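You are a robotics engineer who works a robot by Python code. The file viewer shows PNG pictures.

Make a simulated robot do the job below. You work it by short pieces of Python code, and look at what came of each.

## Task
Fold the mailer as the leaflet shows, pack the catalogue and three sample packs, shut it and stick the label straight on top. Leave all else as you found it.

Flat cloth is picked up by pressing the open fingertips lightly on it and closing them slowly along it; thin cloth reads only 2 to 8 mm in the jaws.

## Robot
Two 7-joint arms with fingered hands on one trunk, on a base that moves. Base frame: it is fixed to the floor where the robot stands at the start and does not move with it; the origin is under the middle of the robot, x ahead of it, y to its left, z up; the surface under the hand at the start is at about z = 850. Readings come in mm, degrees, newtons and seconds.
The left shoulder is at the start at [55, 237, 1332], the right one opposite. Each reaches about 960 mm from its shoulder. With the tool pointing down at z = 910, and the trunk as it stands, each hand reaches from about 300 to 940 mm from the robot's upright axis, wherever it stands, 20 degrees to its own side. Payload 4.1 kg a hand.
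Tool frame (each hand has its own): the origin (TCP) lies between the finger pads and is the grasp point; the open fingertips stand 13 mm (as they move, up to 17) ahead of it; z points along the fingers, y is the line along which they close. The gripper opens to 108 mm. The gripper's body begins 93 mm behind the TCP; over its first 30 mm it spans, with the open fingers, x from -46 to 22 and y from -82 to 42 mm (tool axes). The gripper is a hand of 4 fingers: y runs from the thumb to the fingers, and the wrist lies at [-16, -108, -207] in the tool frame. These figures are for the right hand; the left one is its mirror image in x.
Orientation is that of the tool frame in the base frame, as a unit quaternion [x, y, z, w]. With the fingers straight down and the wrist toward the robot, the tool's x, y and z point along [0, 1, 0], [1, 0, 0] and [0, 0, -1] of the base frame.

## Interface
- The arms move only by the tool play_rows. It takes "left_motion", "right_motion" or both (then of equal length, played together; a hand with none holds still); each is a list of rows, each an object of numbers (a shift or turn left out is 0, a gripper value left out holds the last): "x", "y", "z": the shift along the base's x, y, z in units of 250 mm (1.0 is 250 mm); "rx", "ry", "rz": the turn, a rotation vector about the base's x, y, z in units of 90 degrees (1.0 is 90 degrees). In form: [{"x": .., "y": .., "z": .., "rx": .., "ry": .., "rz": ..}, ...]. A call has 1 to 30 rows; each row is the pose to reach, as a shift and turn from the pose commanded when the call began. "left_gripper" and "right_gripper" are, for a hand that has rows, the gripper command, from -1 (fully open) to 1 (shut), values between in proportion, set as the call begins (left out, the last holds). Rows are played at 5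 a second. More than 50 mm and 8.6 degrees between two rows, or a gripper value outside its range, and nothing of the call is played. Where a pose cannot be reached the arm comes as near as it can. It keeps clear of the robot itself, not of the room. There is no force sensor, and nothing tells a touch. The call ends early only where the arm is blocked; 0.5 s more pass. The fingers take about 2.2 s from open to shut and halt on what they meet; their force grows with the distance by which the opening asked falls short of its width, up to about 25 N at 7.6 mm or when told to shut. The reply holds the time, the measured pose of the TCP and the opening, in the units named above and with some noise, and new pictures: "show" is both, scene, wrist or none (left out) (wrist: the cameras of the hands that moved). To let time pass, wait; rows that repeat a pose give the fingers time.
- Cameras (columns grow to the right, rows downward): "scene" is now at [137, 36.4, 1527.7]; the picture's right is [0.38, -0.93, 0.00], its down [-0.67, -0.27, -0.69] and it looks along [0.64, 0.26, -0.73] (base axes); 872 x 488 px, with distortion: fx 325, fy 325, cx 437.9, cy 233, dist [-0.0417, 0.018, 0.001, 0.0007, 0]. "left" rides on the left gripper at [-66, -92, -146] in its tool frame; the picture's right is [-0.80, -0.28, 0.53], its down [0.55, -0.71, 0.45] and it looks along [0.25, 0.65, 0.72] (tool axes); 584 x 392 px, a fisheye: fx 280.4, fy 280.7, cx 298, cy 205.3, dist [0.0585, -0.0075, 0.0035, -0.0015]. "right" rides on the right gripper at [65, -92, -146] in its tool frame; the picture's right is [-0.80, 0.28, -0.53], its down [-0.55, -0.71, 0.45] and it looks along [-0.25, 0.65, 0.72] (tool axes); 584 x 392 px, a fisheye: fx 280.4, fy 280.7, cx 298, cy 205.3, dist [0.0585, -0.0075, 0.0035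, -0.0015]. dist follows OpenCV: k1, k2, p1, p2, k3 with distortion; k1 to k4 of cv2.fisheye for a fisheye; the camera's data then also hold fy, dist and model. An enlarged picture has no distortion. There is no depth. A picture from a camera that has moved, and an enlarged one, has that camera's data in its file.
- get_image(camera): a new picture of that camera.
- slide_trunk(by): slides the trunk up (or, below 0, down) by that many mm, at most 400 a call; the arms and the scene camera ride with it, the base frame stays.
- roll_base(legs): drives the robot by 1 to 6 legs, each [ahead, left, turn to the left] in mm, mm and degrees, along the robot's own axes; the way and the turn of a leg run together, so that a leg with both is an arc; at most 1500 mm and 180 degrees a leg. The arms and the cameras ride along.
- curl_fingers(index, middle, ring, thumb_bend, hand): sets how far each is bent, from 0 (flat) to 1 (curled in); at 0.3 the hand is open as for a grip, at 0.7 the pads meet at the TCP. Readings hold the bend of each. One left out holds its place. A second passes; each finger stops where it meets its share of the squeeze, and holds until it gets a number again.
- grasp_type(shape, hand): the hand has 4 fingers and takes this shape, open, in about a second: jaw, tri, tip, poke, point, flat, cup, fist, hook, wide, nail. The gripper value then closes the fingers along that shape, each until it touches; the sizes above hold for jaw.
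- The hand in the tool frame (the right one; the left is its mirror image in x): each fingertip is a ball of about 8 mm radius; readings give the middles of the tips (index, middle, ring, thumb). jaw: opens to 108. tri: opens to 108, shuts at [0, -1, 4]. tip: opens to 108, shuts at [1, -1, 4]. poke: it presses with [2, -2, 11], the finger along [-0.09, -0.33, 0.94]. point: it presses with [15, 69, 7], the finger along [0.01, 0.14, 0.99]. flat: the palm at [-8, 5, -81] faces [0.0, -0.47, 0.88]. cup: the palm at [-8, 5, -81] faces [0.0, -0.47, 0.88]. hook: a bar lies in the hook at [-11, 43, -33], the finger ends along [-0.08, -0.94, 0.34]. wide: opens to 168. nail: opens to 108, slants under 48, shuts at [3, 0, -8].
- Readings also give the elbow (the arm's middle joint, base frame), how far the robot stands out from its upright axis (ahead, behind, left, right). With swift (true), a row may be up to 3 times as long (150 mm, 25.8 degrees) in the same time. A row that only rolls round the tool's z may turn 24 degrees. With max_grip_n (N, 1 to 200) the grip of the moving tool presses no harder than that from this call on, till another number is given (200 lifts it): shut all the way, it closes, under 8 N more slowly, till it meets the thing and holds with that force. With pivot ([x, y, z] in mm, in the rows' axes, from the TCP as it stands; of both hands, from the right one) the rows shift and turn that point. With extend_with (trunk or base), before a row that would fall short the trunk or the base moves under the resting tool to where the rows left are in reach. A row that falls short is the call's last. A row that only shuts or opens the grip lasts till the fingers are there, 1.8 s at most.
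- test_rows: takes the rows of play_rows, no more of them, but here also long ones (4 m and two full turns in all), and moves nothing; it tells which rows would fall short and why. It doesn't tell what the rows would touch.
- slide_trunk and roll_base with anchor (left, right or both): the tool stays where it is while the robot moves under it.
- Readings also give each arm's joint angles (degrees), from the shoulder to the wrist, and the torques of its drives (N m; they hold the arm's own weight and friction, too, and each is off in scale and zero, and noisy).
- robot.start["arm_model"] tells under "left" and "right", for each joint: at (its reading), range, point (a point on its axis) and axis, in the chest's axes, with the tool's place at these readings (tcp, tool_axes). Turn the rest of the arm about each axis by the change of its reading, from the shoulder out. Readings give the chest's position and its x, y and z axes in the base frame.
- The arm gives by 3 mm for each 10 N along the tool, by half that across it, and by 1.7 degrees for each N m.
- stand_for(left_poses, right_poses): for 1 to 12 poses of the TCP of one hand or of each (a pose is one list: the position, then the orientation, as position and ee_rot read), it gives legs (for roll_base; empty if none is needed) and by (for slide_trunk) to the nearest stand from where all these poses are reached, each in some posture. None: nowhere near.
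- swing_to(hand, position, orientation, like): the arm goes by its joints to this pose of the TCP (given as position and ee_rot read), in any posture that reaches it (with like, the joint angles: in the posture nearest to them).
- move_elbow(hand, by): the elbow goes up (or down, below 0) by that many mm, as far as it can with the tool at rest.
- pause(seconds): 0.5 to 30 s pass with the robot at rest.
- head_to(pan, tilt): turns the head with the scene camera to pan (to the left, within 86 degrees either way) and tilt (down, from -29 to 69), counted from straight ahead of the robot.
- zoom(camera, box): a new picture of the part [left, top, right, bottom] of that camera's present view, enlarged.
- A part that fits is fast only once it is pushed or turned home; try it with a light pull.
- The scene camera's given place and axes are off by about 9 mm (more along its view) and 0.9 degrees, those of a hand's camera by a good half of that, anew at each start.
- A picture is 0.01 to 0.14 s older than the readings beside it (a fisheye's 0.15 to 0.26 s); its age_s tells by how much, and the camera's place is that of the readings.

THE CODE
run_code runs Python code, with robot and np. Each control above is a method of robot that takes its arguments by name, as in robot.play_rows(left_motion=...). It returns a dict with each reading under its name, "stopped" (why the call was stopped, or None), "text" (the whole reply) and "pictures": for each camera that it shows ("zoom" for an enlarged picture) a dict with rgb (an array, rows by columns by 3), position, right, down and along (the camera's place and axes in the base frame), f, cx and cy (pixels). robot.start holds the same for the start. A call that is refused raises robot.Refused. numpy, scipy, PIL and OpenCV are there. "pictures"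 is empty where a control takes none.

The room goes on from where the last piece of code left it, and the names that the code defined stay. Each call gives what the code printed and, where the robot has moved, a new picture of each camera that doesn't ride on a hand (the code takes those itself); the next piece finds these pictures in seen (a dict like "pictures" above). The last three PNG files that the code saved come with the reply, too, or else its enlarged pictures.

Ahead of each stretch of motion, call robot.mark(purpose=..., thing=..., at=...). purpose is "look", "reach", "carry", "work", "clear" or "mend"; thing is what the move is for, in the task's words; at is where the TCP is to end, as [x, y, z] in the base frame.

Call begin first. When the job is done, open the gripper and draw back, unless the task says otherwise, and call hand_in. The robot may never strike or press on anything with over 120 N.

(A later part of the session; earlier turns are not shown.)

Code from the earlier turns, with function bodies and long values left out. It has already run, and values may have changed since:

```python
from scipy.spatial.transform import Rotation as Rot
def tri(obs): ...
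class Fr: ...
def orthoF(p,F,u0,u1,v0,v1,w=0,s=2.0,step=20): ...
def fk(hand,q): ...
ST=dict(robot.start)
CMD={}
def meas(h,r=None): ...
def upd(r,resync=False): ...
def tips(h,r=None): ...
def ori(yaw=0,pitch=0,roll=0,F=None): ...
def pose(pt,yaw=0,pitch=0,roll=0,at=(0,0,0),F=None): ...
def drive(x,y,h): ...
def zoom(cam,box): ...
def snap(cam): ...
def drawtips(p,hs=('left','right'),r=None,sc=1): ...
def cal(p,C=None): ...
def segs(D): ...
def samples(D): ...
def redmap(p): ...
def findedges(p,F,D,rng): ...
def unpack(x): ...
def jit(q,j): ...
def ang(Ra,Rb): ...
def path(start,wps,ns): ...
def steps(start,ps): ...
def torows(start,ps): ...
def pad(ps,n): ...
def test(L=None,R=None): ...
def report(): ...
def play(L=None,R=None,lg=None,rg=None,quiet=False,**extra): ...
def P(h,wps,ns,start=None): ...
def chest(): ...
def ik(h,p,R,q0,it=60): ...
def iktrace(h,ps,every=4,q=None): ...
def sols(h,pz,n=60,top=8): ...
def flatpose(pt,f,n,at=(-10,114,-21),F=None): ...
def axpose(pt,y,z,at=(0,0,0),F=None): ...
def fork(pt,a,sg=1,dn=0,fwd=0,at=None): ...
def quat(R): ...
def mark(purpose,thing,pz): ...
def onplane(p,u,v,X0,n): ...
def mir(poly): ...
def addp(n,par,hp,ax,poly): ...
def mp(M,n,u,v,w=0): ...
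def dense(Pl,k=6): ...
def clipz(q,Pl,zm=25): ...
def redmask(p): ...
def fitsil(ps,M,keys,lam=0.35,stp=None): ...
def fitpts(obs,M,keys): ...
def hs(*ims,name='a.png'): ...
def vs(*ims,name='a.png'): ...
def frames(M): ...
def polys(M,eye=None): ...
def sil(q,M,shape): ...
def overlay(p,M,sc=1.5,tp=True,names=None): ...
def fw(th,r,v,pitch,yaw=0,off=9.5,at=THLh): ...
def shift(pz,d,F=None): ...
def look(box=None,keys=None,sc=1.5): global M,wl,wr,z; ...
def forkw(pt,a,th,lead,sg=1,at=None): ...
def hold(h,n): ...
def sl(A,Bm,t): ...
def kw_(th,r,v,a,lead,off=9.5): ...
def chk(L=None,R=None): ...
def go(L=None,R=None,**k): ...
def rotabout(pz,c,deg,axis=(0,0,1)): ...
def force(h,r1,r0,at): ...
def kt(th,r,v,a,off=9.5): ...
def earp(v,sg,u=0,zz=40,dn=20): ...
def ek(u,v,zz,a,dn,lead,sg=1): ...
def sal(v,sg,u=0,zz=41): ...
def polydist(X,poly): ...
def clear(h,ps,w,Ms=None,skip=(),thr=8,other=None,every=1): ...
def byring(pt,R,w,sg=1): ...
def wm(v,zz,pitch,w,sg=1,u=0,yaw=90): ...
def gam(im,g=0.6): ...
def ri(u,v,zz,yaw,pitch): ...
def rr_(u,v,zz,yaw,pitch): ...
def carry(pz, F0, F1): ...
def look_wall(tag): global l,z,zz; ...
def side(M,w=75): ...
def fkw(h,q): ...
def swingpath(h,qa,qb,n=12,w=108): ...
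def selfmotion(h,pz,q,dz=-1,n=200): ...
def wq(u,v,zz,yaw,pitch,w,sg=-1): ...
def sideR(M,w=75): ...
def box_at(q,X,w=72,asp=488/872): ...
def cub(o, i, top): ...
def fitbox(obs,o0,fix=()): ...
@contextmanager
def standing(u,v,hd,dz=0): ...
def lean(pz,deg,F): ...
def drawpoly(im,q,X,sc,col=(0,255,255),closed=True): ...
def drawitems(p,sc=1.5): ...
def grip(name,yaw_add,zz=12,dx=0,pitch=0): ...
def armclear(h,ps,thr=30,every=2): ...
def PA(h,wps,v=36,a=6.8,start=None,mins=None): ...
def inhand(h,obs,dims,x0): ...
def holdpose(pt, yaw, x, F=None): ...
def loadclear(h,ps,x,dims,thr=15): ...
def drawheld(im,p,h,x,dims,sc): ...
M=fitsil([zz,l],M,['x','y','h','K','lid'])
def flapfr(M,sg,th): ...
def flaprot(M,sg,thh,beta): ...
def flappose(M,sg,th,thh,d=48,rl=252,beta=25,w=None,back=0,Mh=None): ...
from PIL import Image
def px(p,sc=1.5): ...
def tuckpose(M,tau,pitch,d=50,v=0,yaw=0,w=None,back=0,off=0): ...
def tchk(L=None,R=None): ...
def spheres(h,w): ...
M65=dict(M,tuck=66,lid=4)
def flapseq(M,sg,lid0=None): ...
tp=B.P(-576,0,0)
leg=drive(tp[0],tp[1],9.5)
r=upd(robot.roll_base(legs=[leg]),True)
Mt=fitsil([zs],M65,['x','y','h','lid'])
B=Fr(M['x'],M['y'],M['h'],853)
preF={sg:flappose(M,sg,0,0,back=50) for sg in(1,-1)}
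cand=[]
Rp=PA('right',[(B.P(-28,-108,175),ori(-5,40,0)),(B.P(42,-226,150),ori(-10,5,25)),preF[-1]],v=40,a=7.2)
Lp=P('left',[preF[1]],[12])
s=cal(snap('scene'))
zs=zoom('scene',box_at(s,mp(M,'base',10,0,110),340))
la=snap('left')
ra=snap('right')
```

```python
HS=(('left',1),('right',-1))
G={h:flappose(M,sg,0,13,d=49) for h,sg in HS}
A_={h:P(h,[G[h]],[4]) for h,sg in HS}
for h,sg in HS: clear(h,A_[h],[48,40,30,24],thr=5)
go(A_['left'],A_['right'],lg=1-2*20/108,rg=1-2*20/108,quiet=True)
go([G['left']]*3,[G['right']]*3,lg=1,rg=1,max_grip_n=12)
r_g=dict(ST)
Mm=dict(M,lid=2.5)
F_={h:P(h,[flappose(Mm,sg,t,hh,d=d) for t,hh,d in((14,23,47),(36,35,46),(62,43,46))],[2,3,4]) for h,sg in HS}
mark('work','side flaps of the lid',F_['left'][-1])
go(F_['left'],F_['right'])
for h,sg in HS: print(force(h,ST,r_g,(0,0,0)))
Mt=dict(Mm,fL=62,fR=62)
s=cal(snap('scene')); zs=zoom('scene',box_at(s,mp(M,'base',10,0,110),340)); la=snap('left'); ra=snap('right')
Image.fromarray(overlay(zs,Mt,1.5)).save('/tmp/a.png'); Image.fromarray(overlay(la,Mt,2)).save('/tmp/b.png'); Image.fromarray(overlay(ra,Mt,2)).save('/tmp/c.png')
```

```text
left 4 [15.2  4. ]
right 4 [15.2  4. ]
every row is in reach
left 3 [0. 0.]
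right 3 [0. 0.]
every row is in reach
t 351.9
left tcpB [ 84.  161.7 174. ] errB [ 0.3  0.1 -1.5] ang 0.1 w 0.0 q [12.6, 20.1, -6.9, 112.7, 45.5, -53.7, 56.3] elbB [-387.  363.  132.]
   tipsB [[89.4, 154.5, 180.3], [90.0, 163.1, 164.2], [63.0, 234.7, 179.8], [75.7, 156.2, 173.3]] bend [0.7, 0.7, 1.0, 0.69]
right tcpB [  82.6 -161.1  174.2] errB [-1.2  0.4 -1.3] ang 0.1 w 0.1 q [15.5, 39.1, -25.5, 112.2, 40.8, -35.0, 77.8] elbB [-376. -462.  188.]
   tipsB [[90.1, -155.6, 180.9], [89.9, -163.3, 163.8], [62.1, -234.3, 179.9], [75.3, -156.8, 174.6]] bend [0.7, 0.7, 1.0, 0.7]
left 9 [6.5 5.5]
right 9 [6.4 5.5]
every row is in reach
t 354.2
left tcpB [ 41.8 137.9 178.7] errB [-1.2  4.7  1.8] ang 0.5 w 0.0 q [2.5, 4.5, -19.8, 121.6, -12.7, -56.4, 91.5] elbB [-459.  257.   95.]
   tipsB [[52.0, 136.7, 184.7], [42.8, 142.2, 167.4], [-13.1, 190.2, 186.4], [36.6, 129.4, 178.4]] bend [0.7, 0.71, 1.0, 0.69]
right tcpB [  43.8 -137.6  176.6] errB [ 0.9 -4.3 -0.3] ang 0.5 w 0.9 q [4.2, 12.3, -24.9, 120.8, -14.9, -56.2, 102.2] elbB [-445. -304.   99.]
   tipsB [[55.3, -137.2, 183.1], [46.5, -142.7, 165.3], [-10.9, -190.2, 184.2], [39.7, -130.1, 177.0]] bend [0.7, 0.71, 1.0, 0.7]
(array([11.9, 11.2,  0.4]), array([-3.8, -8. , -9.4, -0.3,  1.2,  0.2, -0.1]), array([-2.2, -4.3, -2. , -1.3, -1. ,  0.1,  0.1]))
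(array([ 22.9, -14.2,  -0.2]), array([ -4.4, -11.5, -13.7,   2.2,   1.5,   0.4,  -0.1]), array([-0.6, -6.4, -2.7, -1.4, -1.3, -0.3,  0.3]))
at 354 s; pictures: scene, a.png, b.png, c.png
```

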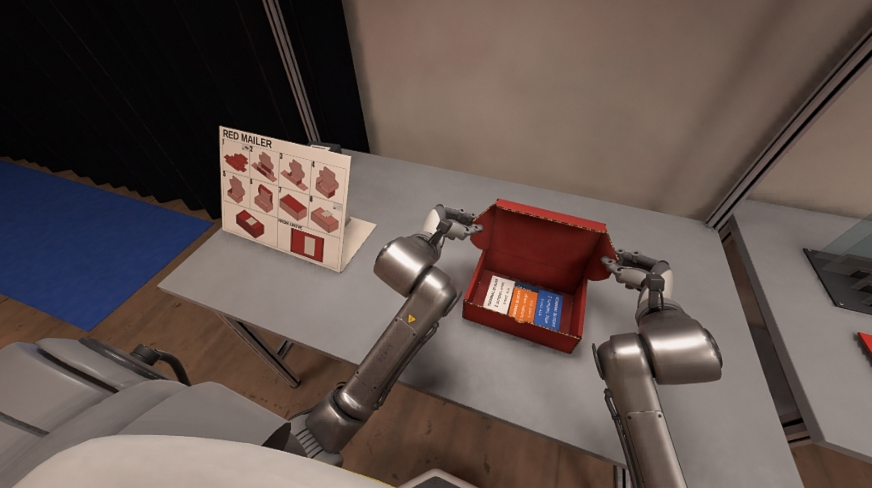

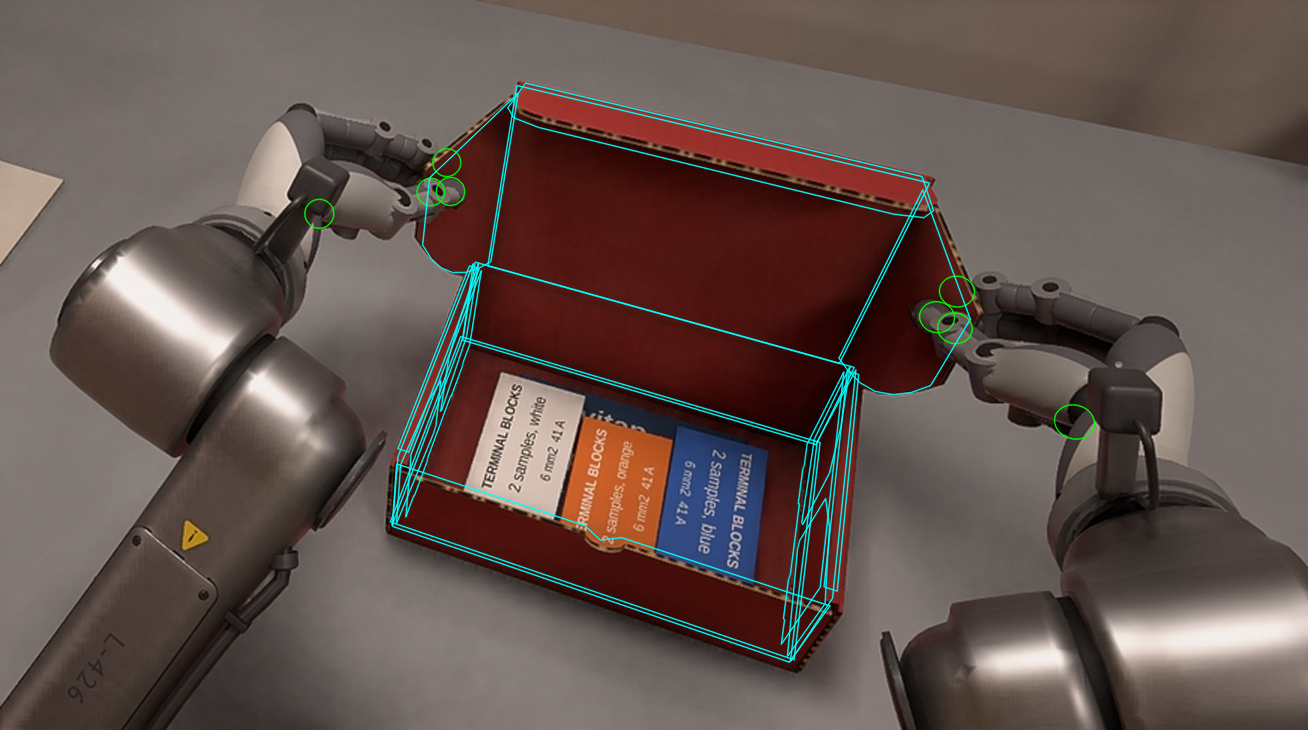

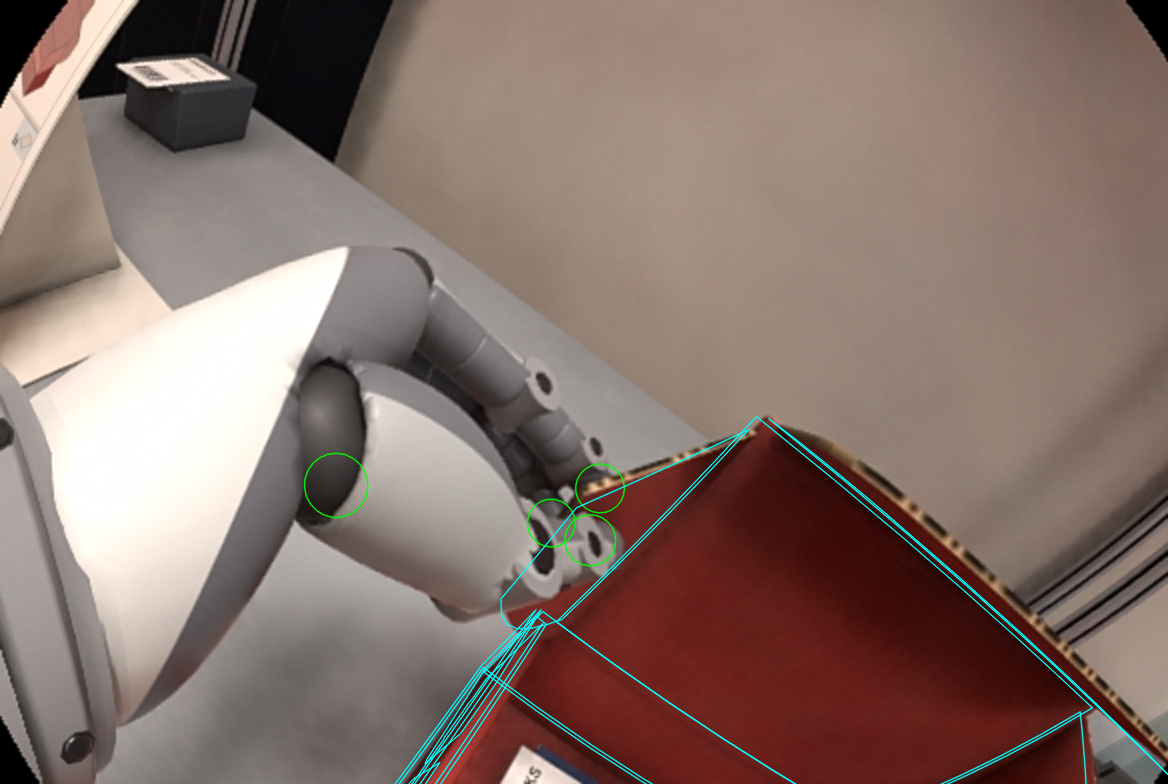

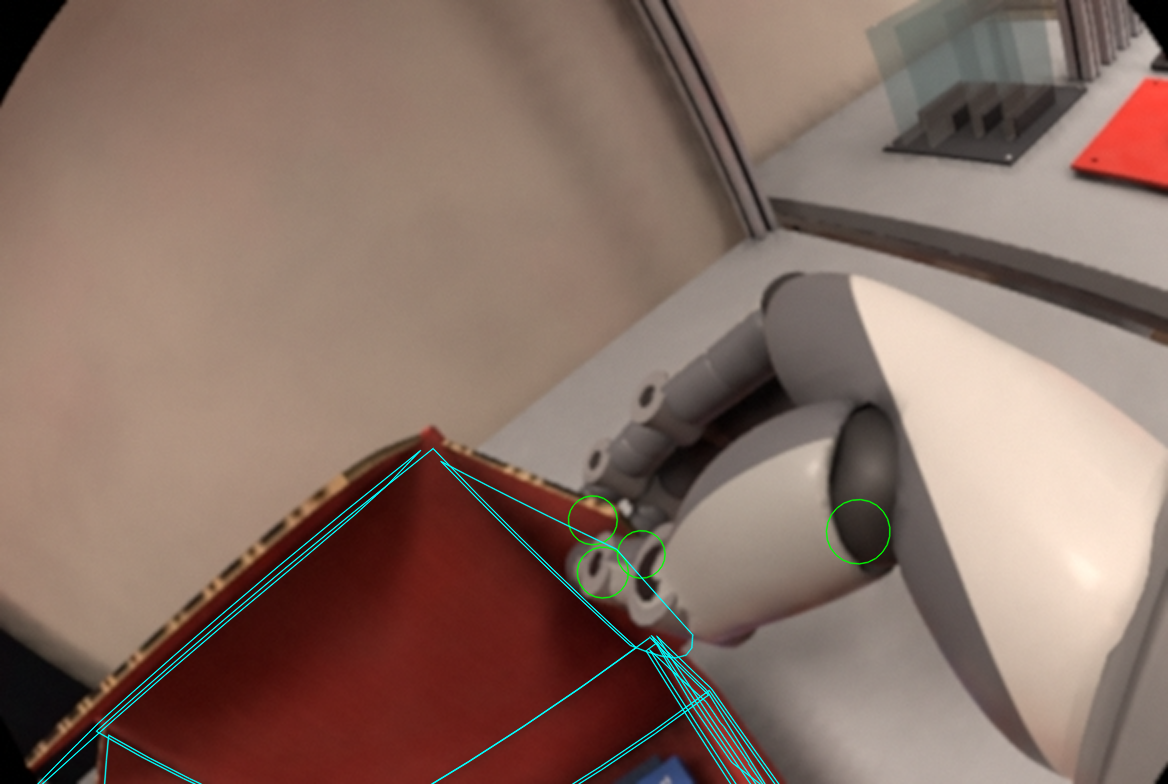

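```python
Lab3=zoom('left',[50,10,140,100]); 
Image.fromarray(Lab3['rgb']).save('/tmp/c.png')
obs=[(zs,1.5,'lid',(302,109,0),(516,86)),(zs,1.5,'lid',(302,-109,0),(934,181)),(la,2,'lid',(302,109,0),(766,420)),(ra,2,'lid',(302,-109,0),(431,433)),
     (la,2,'fL',(272,177,0),(582,498)),(ra,2,'fR',(272,-177,0),(612,520)),(zs,1.5,'fR',(218,-177,0),(944,382)),(zs,1.5,'fL',(218,177,0),(415,238)),
     (zs,1.5,'oL',(-77.5,118,-3),(386,531)),(zs,1.5,'oR',(-77.5,-118,-3),(799,671)),(zs,1.5,'oR',(-77.5,-197.5,-3),(845,612)),(zs,1.5,'oL',(-77.5,197.5,-3),(389,463))]
Mt=fitpts(obs,Mt,['x','y','h','lid','fL','fR','K'])
Mt2=fitpts(obs,Mt,['x','y','z','ry','h','lid','fL','fR','K'])
Mt3=fitsil([zs],Mt,['x','y','h','lid','fL','fR','tuck'])
Image.fromarray(overlay(zs,Mt,1.5)).save('/tmp/a.png'); Image.fromarray(overlay(ra,Mt,2)).save('/tmp/b.png')
```

```text
{'x': 527.4, 'y': -31.5, 'h': 10.2, 'lid': -3.2, 'fL': 58.1, 'fR': 58.8, 'K': 87.2} [ 2.2 -1.4 -1.2 -1.2 -2.4 -1.3  1.5  2.9 -0.7 -2.3  1.9  0.5 -0.5  0.9
  2.   1.5  1.1  1.7 -0.4  0.9 -1.4 -2.   2.6  0.5]
{'x': 526.4, 'y': -31.4, 'z': 856.3, 'ry': -0.7, 'h': 10.2, 'lid': -2.8, 'fL': 58.5, 'fR': 59.0, 'K': 87.2} [ 1.3 -2.   0.2 -1.4 -0.3 -2.4 -1.   2.1 -0.8 -1.7  1.7  1.3  0.3  1.4
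  1.2  1.7  0.7  1.2  0.1  0.6 -1.  -1.5  1.9  0.7]
{'x': 526.6, 'y': -31.9, 'h': 10.1, 'lid': -3.1, 'fL': 58.2, 'fR': 62.5, 'tuck': 70.8} 0.1055
at 354 s; pictures: c.png, a.png, b.png
```

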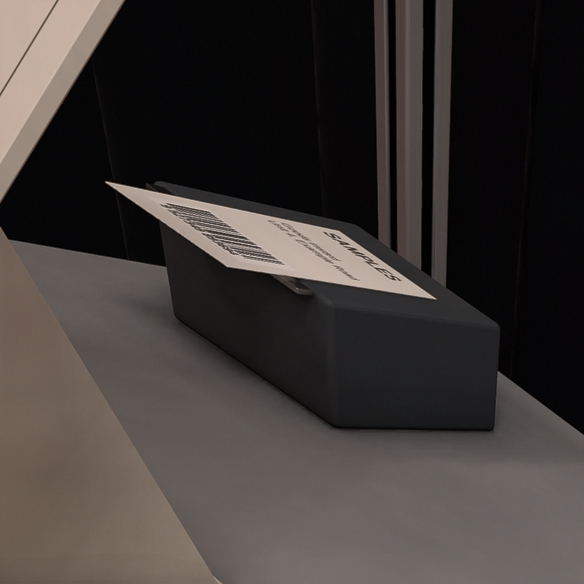

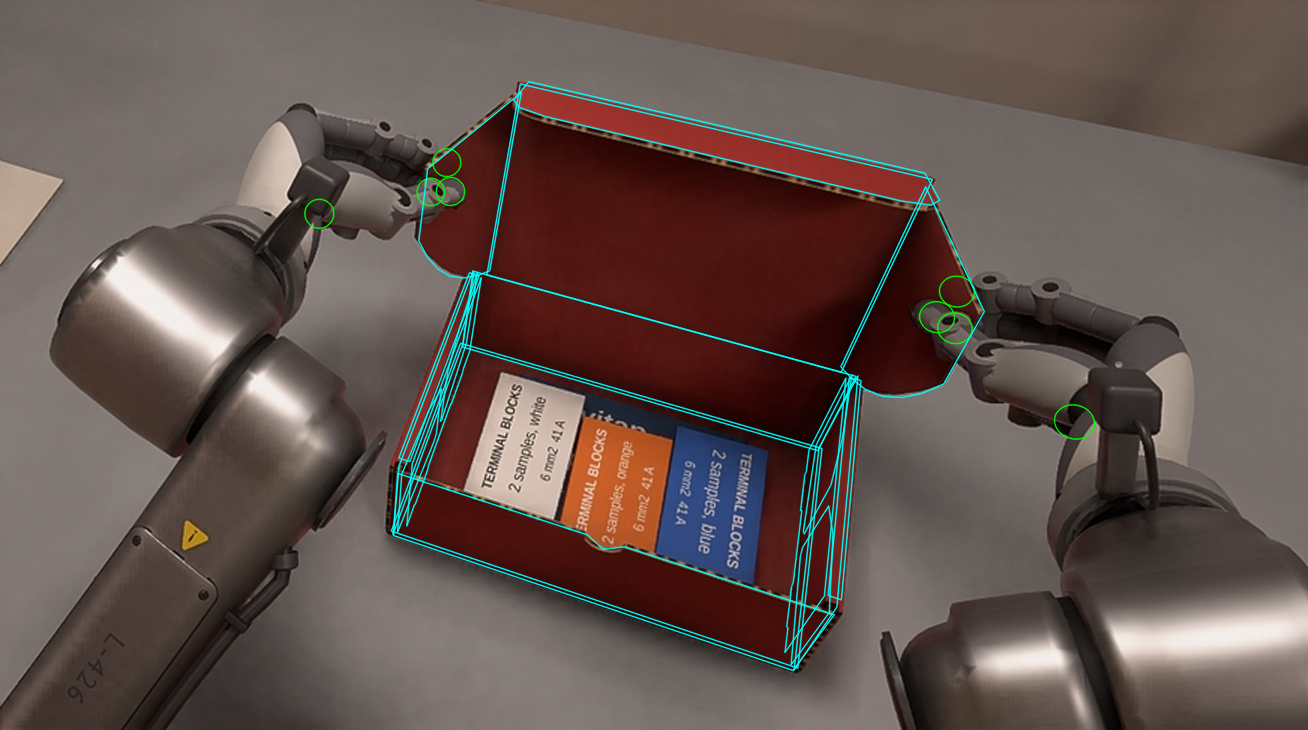

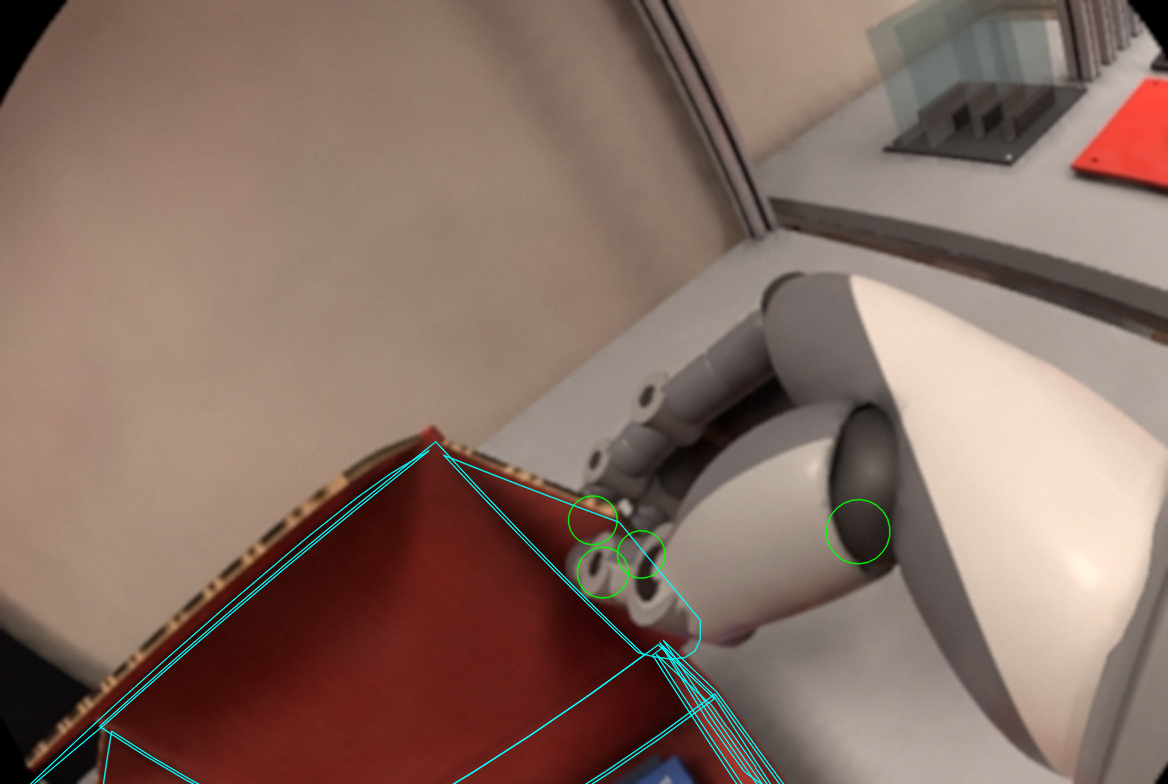

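```python
M.update(x=527.0,y=-31.6,h=10.2,lid=-3.0,K=87.0,fL=58,fR=59,tuck=69); B=Fr(M['x'],M['y'],M['h'],853)
for h,sg in HS:
    R,t=frames(M)['fL' if sg>0 else 'fR']; print(h,((tips(h)-t)@R).round(1).tolist(),ST[h+'_fingertips'])
def idxpose(M,sg,th,thh,w,d=42,rl=260,beta=25,Mh=None,gap=0):
    er,ed,n=flapfr(M,sg,th); c=mp(M,'lid',rl,sg*109,-1.5)+d*ed+(9.0+gap)*n; R=flaprot(Mh or M,sg,thh,beta)
    return (c-R@np.array([-sg*8.5,w/2+8,4.5]),R)
for h,sg in HS:
    e=idxpose(M,sg,58,43,0); print(B.inv(e[0]).round(1),B.inv(meas(h)[0]).round(1),B.inv(CMD[h][0]).round(1),round(ang(e[1],CMD[h][1]),1))
```

```text
left [[259.9, 153.0, -8.5], [241.7, 162.1, -9.4], [254.8, 236.4, -20.1], [252.0, 161.7, 5.3]] [[-9.1, 6.4, 4.3], [11.1, 4.0, 2.9], [27.2, -4.1, -71.1], [-0.7, -9.6, 2.6]]
right [[258.4, -150.2, -7.8], [239.8, -158.9, -8.8], [252.5, -234.0, -18.7], [250.7, -159.2, 6.0]] [[9.6, 7.9, 4.3], [-10.8, 5.7, 3.3], [-27.3, -3.7, -71.1], [1.3, -8.1, 2.2]]
[ 49.4 139.  179.9] [ 48.1 139.6 178.7] [ 49.2 134.9 176.9] 4.0
[  49.4 -139.   179.9] [  48.2 -135.9  176.6] [  47.3 -131.6  176.9] 4.0
at 354 s; pictures: none, as the robot has not moved
```

```python
spec=((66,40,15,-2.5),(76,33,34,-1.5),(91,24,40,0),(104,16,40,1))
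F_={h:P(h,[idxpose(dict(M,lid=l),sg,t,hh,w,d=43) for t,hh,w,l in spec],[2,2,3,3]) for h,sg in HS}
k=np.arange(1,11); kk=[0,2,4,7,10]
ths=np.interp(k,kk,[58,64,74,88,100]); ww=np.interp(k,kk,[0,15,34,40,40]); ls=np.interp(k,kk,[-3,-2.5,-1.5,0,1])
Ms=[dict(M,lid=l,fL=t,fR=t) for l,t in zip(ls,ths)]
for h,sg in HS: clear(h,F_[h],ww,Ms=Ms,thr=8); armclear(h,F_[h])
go(F_['left'],F_['right'],lg=1-2*40/108,rg=1-2*40/108,max_grip_n=200)
Mt=Ms[-1]
s=cal(snap('scene')); zs=zoom('scene',box_at(s,mp(M,'base',10,0,110),340)); la=snap('left'); ra=snap('right')
Image.fromarray(overlay(zs,Mt,1.5)).save('/tmp/a.png'); Image.fromarray(overlay(la,Mt,2)).save('/tmp/b.png'); Image.fromarray(overlay(ra,Mt,2)).save('/tmp/c.png')
```

```text
left fL 0:idxT-2 1:idxT-2 2:idxT-2 3:idxT-2 4:idxT-3 5:idxT-3 6:idxT-3 7:idxT-3 8:idxT-4 9:idxT-3
  arm left  [  5.  25. -22. 125.  24. -49.  80.] 0.0
   right fR 0:idxT-4 1:idxT-2 2:idxT-1 3:idxT-2 4:idxT-3 5:idxT-3 6:idxT-3 7:idxT-3 8:idxT-4 9:idxT-3
  arm right  [  8.  33. -29. 124.  20. -43.  90.] 0.0
left 10 [8.8 3.7]
right 10 [8.7 3.6]
every row is in reach
t 356.7
left tcpB [  9.9 108.3 177.3] errB [-1.2  1.3 -1.3] ang 0.4 w 39.2 q [5.4, 27.5, -25.2, 126.2, 20.9, -47.3, 84.6] elbB [-431.  407.  130.]
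   tipsB [[36.1, 108.2, 183.6], [36.0, 115.0, 165.8], [-14.9, 169.7, 178.7], [-16.2, 98.9, 175.5]] bend [0.57, 0.55, 0.95, 0.55]
right tcpB [  12.1 -107.6  180. ] errB [ 1.  -0.6  1.4] ang 0.7 w 39.3 q [7.2, 32.8, -28.4, 125.2, 19.9, -43.4, 90.4] elbB [-424. -427.  151.]
   tipsB [[39.8, -106.1, 186.1], [39.2, -114.0, 168.8], [-14.6, -168.5, 181.7], [-14.8, -97.9, 178.5]] bend [0.56, 0.55, 0.95, 0.55]
at 357 s; pictures: scene, a.png, b.png, c.png
```

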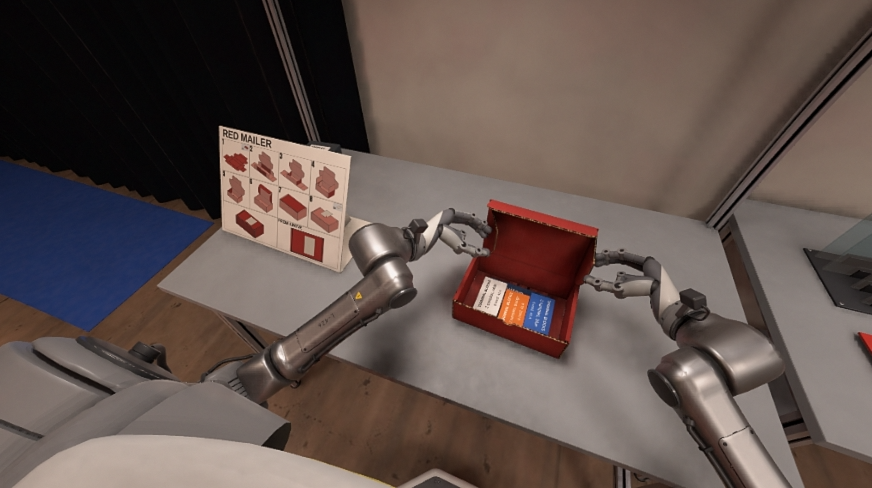

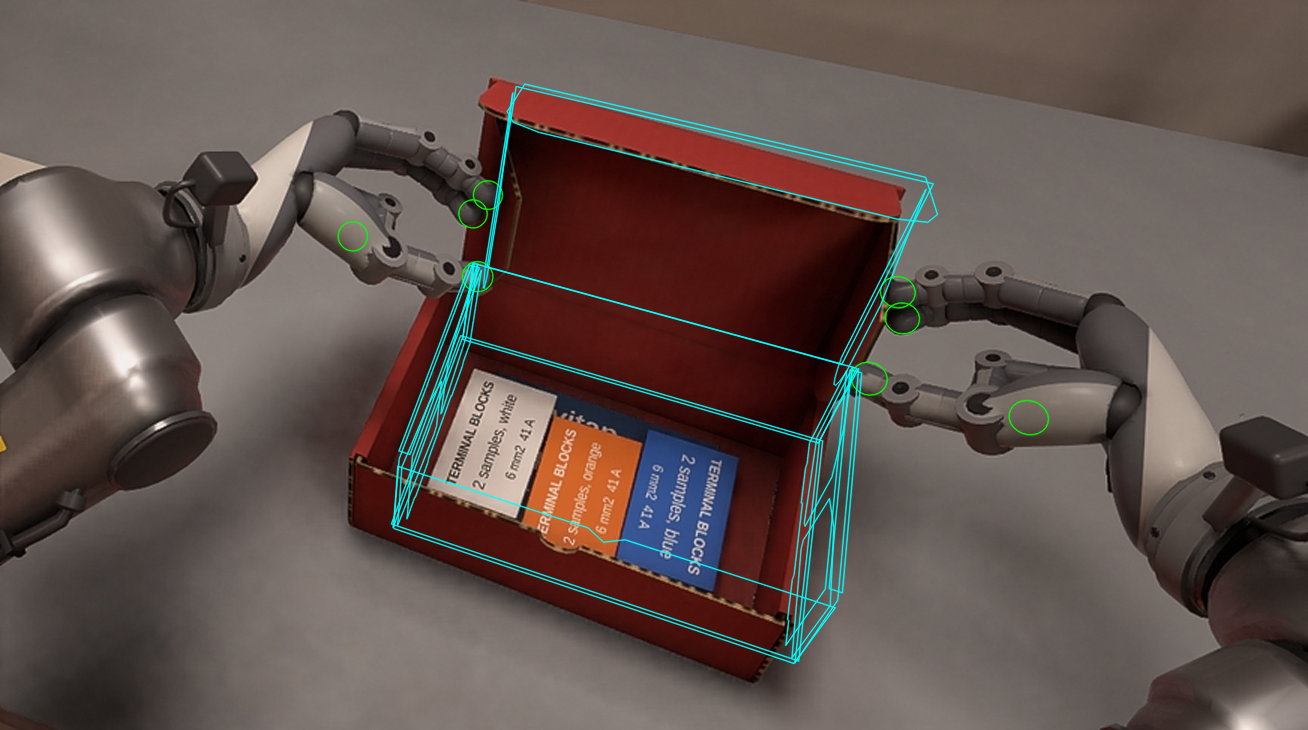

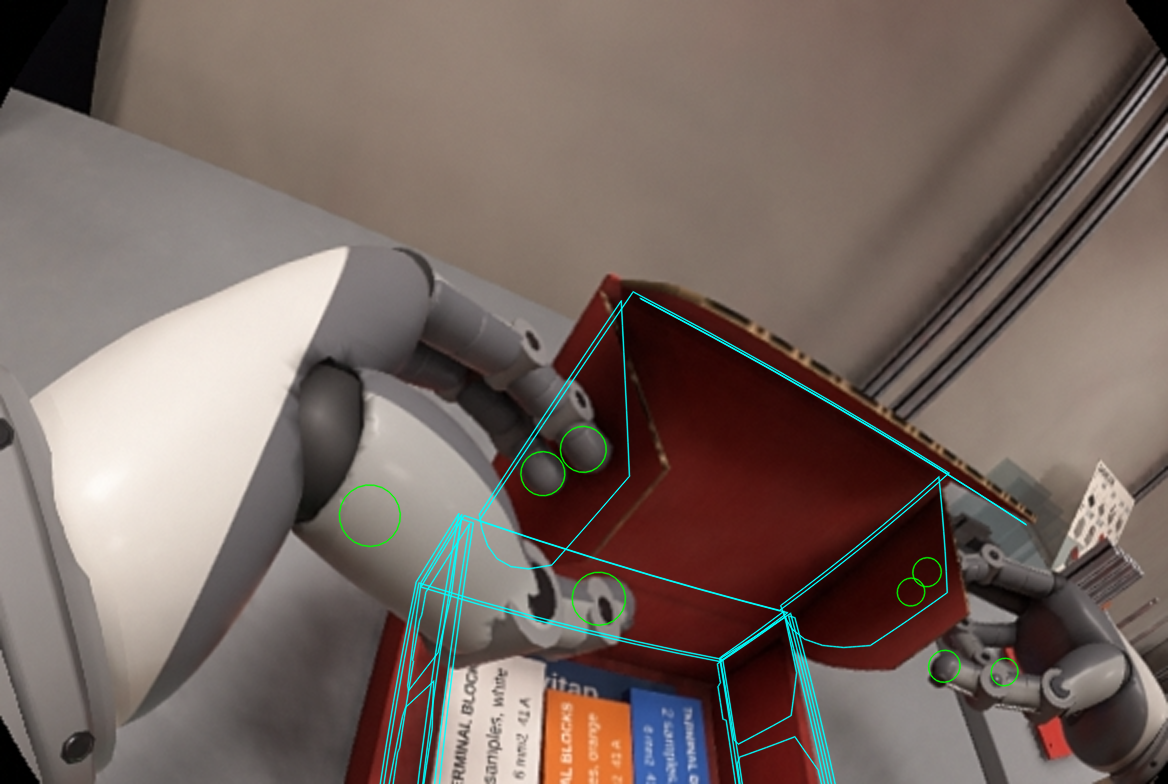

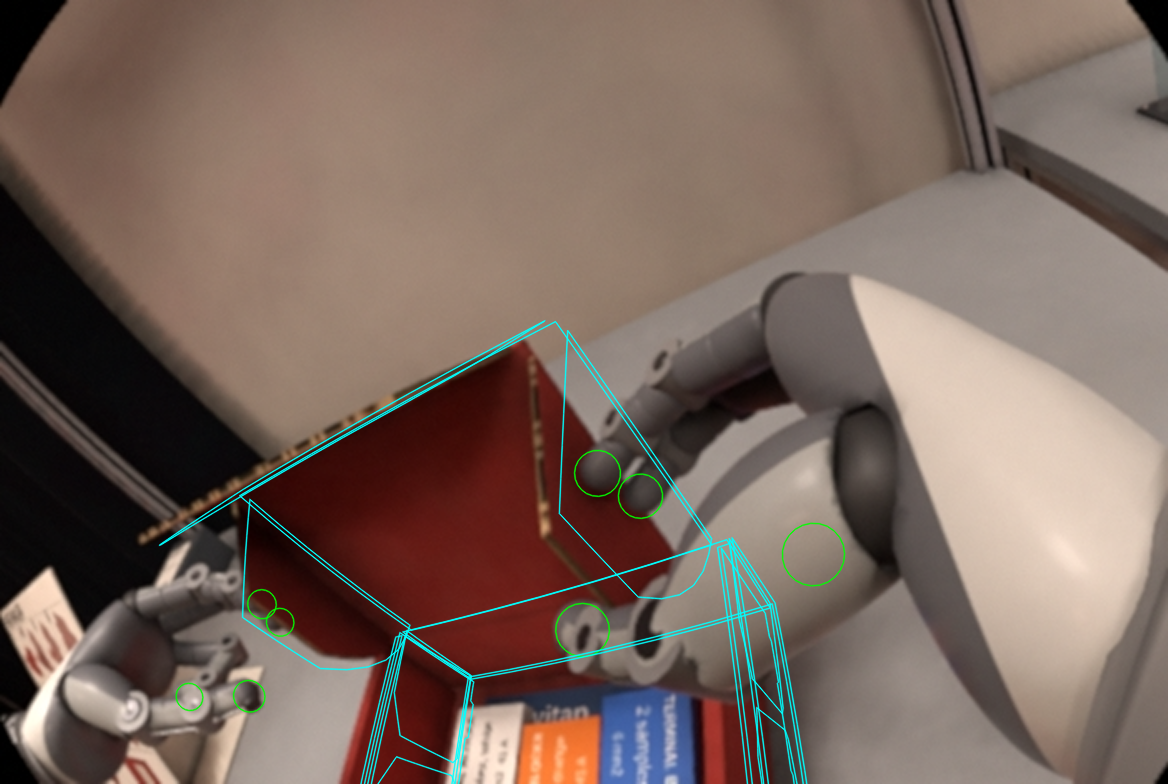

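```python
obs=[(zs,1.5,'lid',(302,109,0),(492,82)),(zs,1.5,'lid',(302,-109,0),(904,190)),(la,2,'lid',(302,109,0),(614,278)),(ra,2,'lid',(302,-109,0),(521,341)),
     (la,2,'fL',(272,177,-1.5),(666,464)),(ra,2,'fR',(272,-177,-1.5),(545,532)),(zs,1.5,'fL',(272,177,-1.5),(519,196)),(la,2,'fR',(218,-177,-1.5),(893,668)),
     (zs,1.5,'oL',(-77.5,118,-3),(349,524)),(zs,1.5,'oR',(-77.5,-118,-3),(754,682)),(zs,1.5,'oL',(-77.5,197.5,-3),(350,458))]
Mt=fitpts(obs,dict(Mt,fL=120,fR=85),['x','y','h','lid','fL','fR','K'])
Mt2=fitpts(obs,Mt,['x','y','z','ry','rx','h','lid','fL','fR','K'])
Mt3=fitsil([zs],Mt,['x','y','h','lid','tuck'])
print(B.inv(np.array([Mt['x'],Mt['y'],853])))
for h,sg in HS:
    R,t=frames(Mt)['fL' if sg>0 else 'fR']; print(h,((tips(h)-t)@R).round(1).tolist())
Image.fromarray(overlay(zs,Mt,1.5)).save('/tmp/a.png'); Image.fromarray(overlay(la,Mt,2)).save('/tmp/b.png'); Image.fromarray(overlay(ra,Mt,2)).save('/tmp/c.png')
```

```text
{'x': 510.5, 'y': -16.6, 'h': 7.4, 'lid': -8.3, 'fL': 122.4, 'fR': 84.2, 'K': 90.6} [ 1.  -1.1  0.  -0.  -4.7 -0.8  1.4  3.7 -1.7 -1.   0.6  0.2  1.1  0.1
 -0.9  0.8  1.2  1.2  0.9  1.3  2.  -1.1]
{'x': 510.2, 'y': -15.3, 'z': 855.2, 'ry': -0.8, 'rx': 0.7, 'h': 8.1, 'lid': -8.0, 'fL': 121.2, 'fR': 84.6, 'K': 90.3} [ 0.5 -2.1  1.  -0.4 -1.7 -2.5  0.1  3.   0.4 -0.2  0.3  0.6 -0.2  0.4
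 -0.1  0.8  0.2  1.1  0.5 -0.3  1.6  0.1]
{'x': 509.7, 'y': -16.5, 'h': 7.7, 'lid': -8.0, 'tuck': 73.5} 0.1231
[-13.57301555  17.65999819   0.        ]
left [[256.5, 155.6, -11.9], [238.8, 150.3, -16.7], [244.4, 168.6, -90.1], [241.5, 204.4, -28.8]]
right [[260.9, -141.3, -10.3], [243.7, -140.1, -18.4], [249.6, -197.9, -69.8], [245.9, -193.9, 0.7]]
at 357 s; pictures: a.png, b.png, c.png
```

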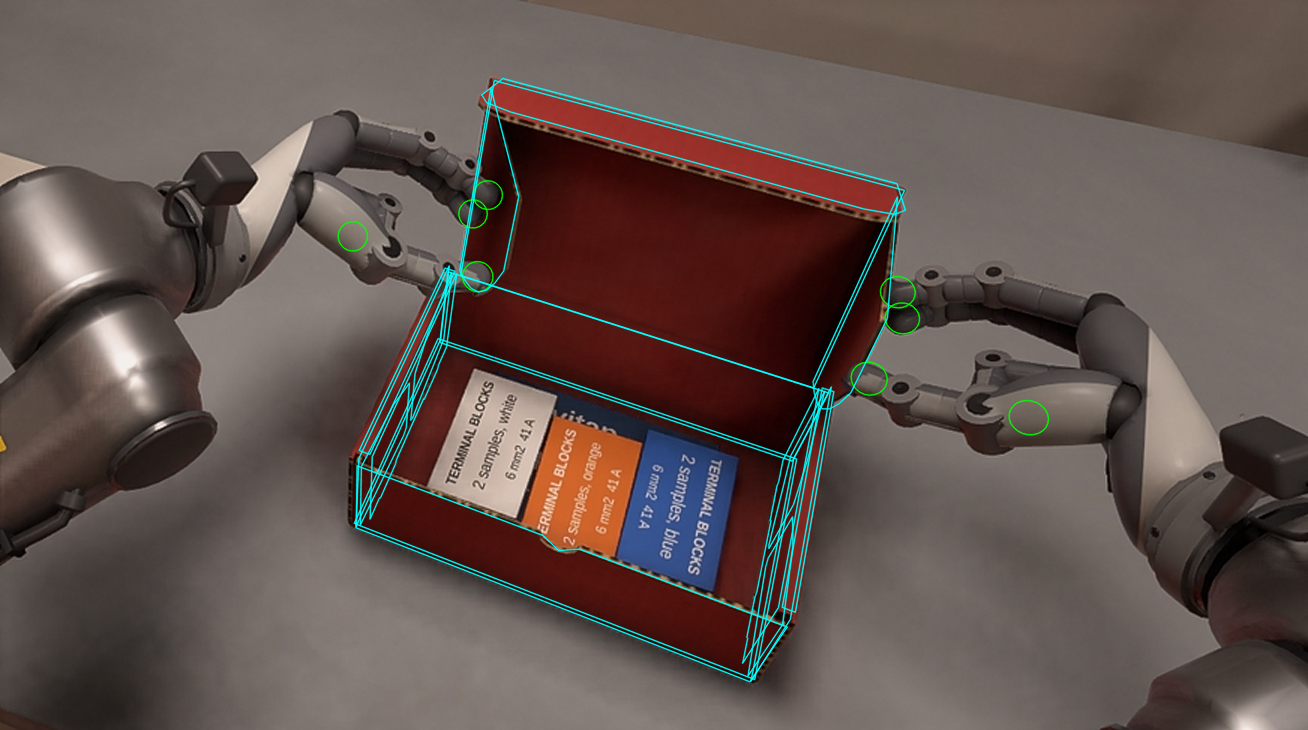

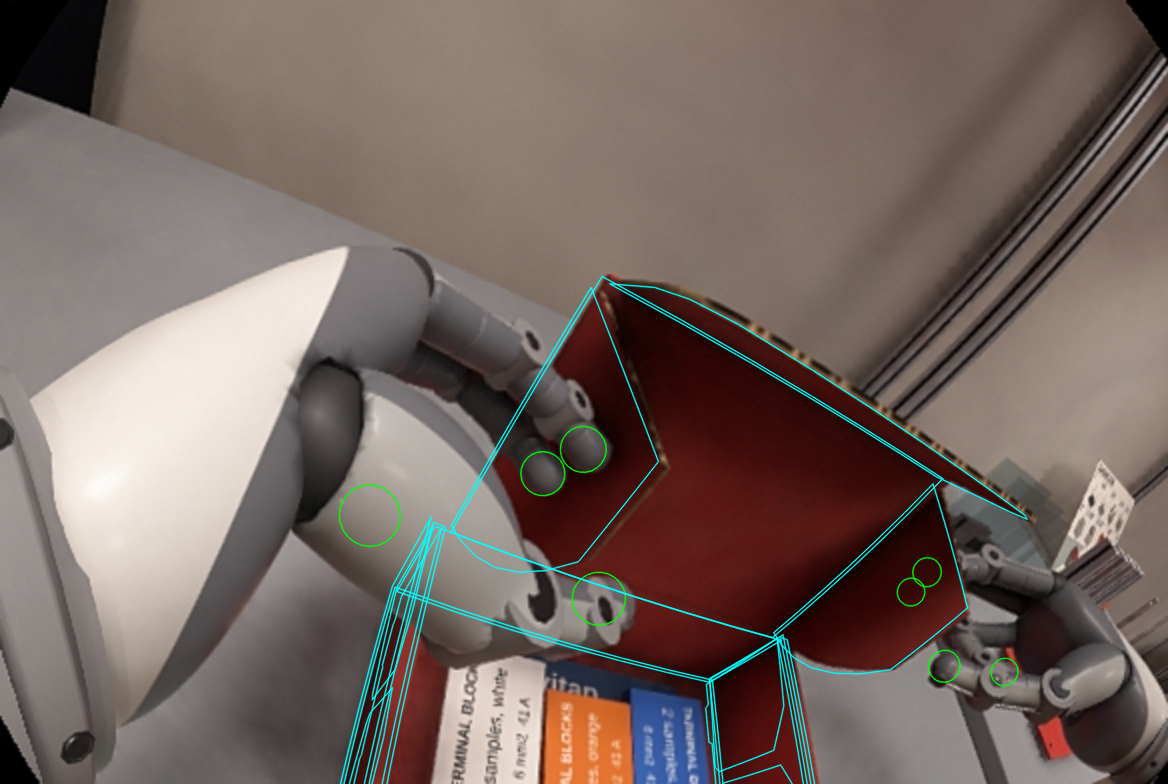

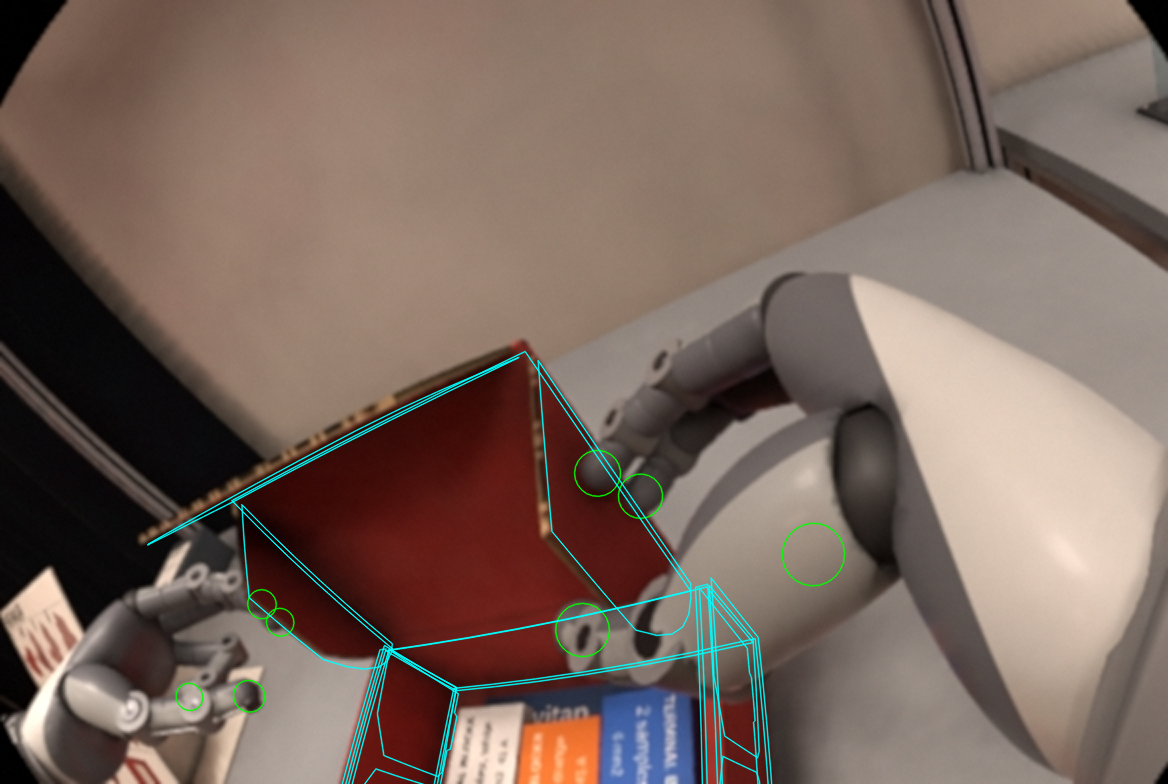

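```python
M.update(x=510.2,y=-16.5,h=7.5,lid=-8.0,K=90.0,fL=122,fR=84,tuck=71); B=Fr(M['x'],M['y'],M['h'],853)
def lead(h,dphi,dv=0,dz=0,base=None,rot=0):
    p0,R0=base or CMD[h]; tip=np.array(ST[h+'_fingertips'][0]); X=p0+R0@tip
    H=mp(M,'lid',152.5,0,-1.5); ax=-B.R[:,1]
    X2=H+Rot.from_rotvec(ax*np.radians(dphi)).apply(X-H)+B.R@np.array([0,dv,dz]); R=Rot.from_rotvec(ax*np.radians(rot)).as_matrix()@R0
    return (X2-R@tip,R)
Lp=P('left',[lead('left',5,0,-2),lead('left',13,0,-2)],[3,3]); Rp=P('right',[lead('right',5,4,-2.5),lead('right',13,9,-2.5)],[3,3])
print(B.inv(CMD['left'][0]).round(1),B.inv(Lp[-1][0]).round(1),B.inv(CMD['right'][0]).round(1),B.inv(Rp[-1][0]).round(1))
mark('work','side flaps of the lid',Rp[-1])
go(Lp,Rp)
Mt=dict(M,lid=5,fR=99)
def look3(Mt,w=340):
    global zs,la,ra
    s=cal(snap('scene')); zs=zoom('scene',box_at(s,mp(M,'base',10,0,100),w)); la=snap('left'); ra=snap('right')
    show3(Mt)
def show3(Mt):
    Image.fromarray(overlay(zs,Mt,1.5)).save('/tmp/a.png'); Image.fromarray(overlay(la,Mt,2)).save('/tmp/b.png'); Image.fromarray(overlay(ra,Mt,2)).save('/tmp/c.png')
look3(Mt)
```

```text
[ 20.8  90.2 178.6] [ -3.3  90.2 167.1] [  30.9 -123.5  178.6] [   6.5 -114.5  169.2]
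left 6 [6.3 0. ]
right 6 [6.5 0. ]
every row is in reach
t 358.8
left tcpB [ -4.7  90.8 166.3] errB [-1.4  0.6 -0.8] ang 0.4 w 40.9 q [1.5, 27.2, -25.7, 128.1, 19.2, -46.0, 83.8] elbB [-461.  370.  128.]
   tipsB [[23.9, 92.9, 171.3], [21.0, 98.8, 154.8], [-32.4, 151.0, 167.7], [-30.3, 80.2, 164.5]] bend [0.56, 0.55, 0.95, 0.55]
right tcpB [   7.4 -116.6  172.9] errB [ 0.9 -2.1  3.7] ang 0.3 w 39.6 q [4.0, 31.3, -29.4, 127.4, 17.1, -43.6, 89.9] elbB [-410. -455.  144.]
   tipsB [[36.2, -115.6, 178.1], [34.8, -121.6, 161.7], [-16.0, -178.9, 174.6], [-20.0, -108.3, 171.3]] bend [0.55, 0.55, 0.95, 0.55]
at 359 s; pictures: scene, a.png, b.png, c.png
```

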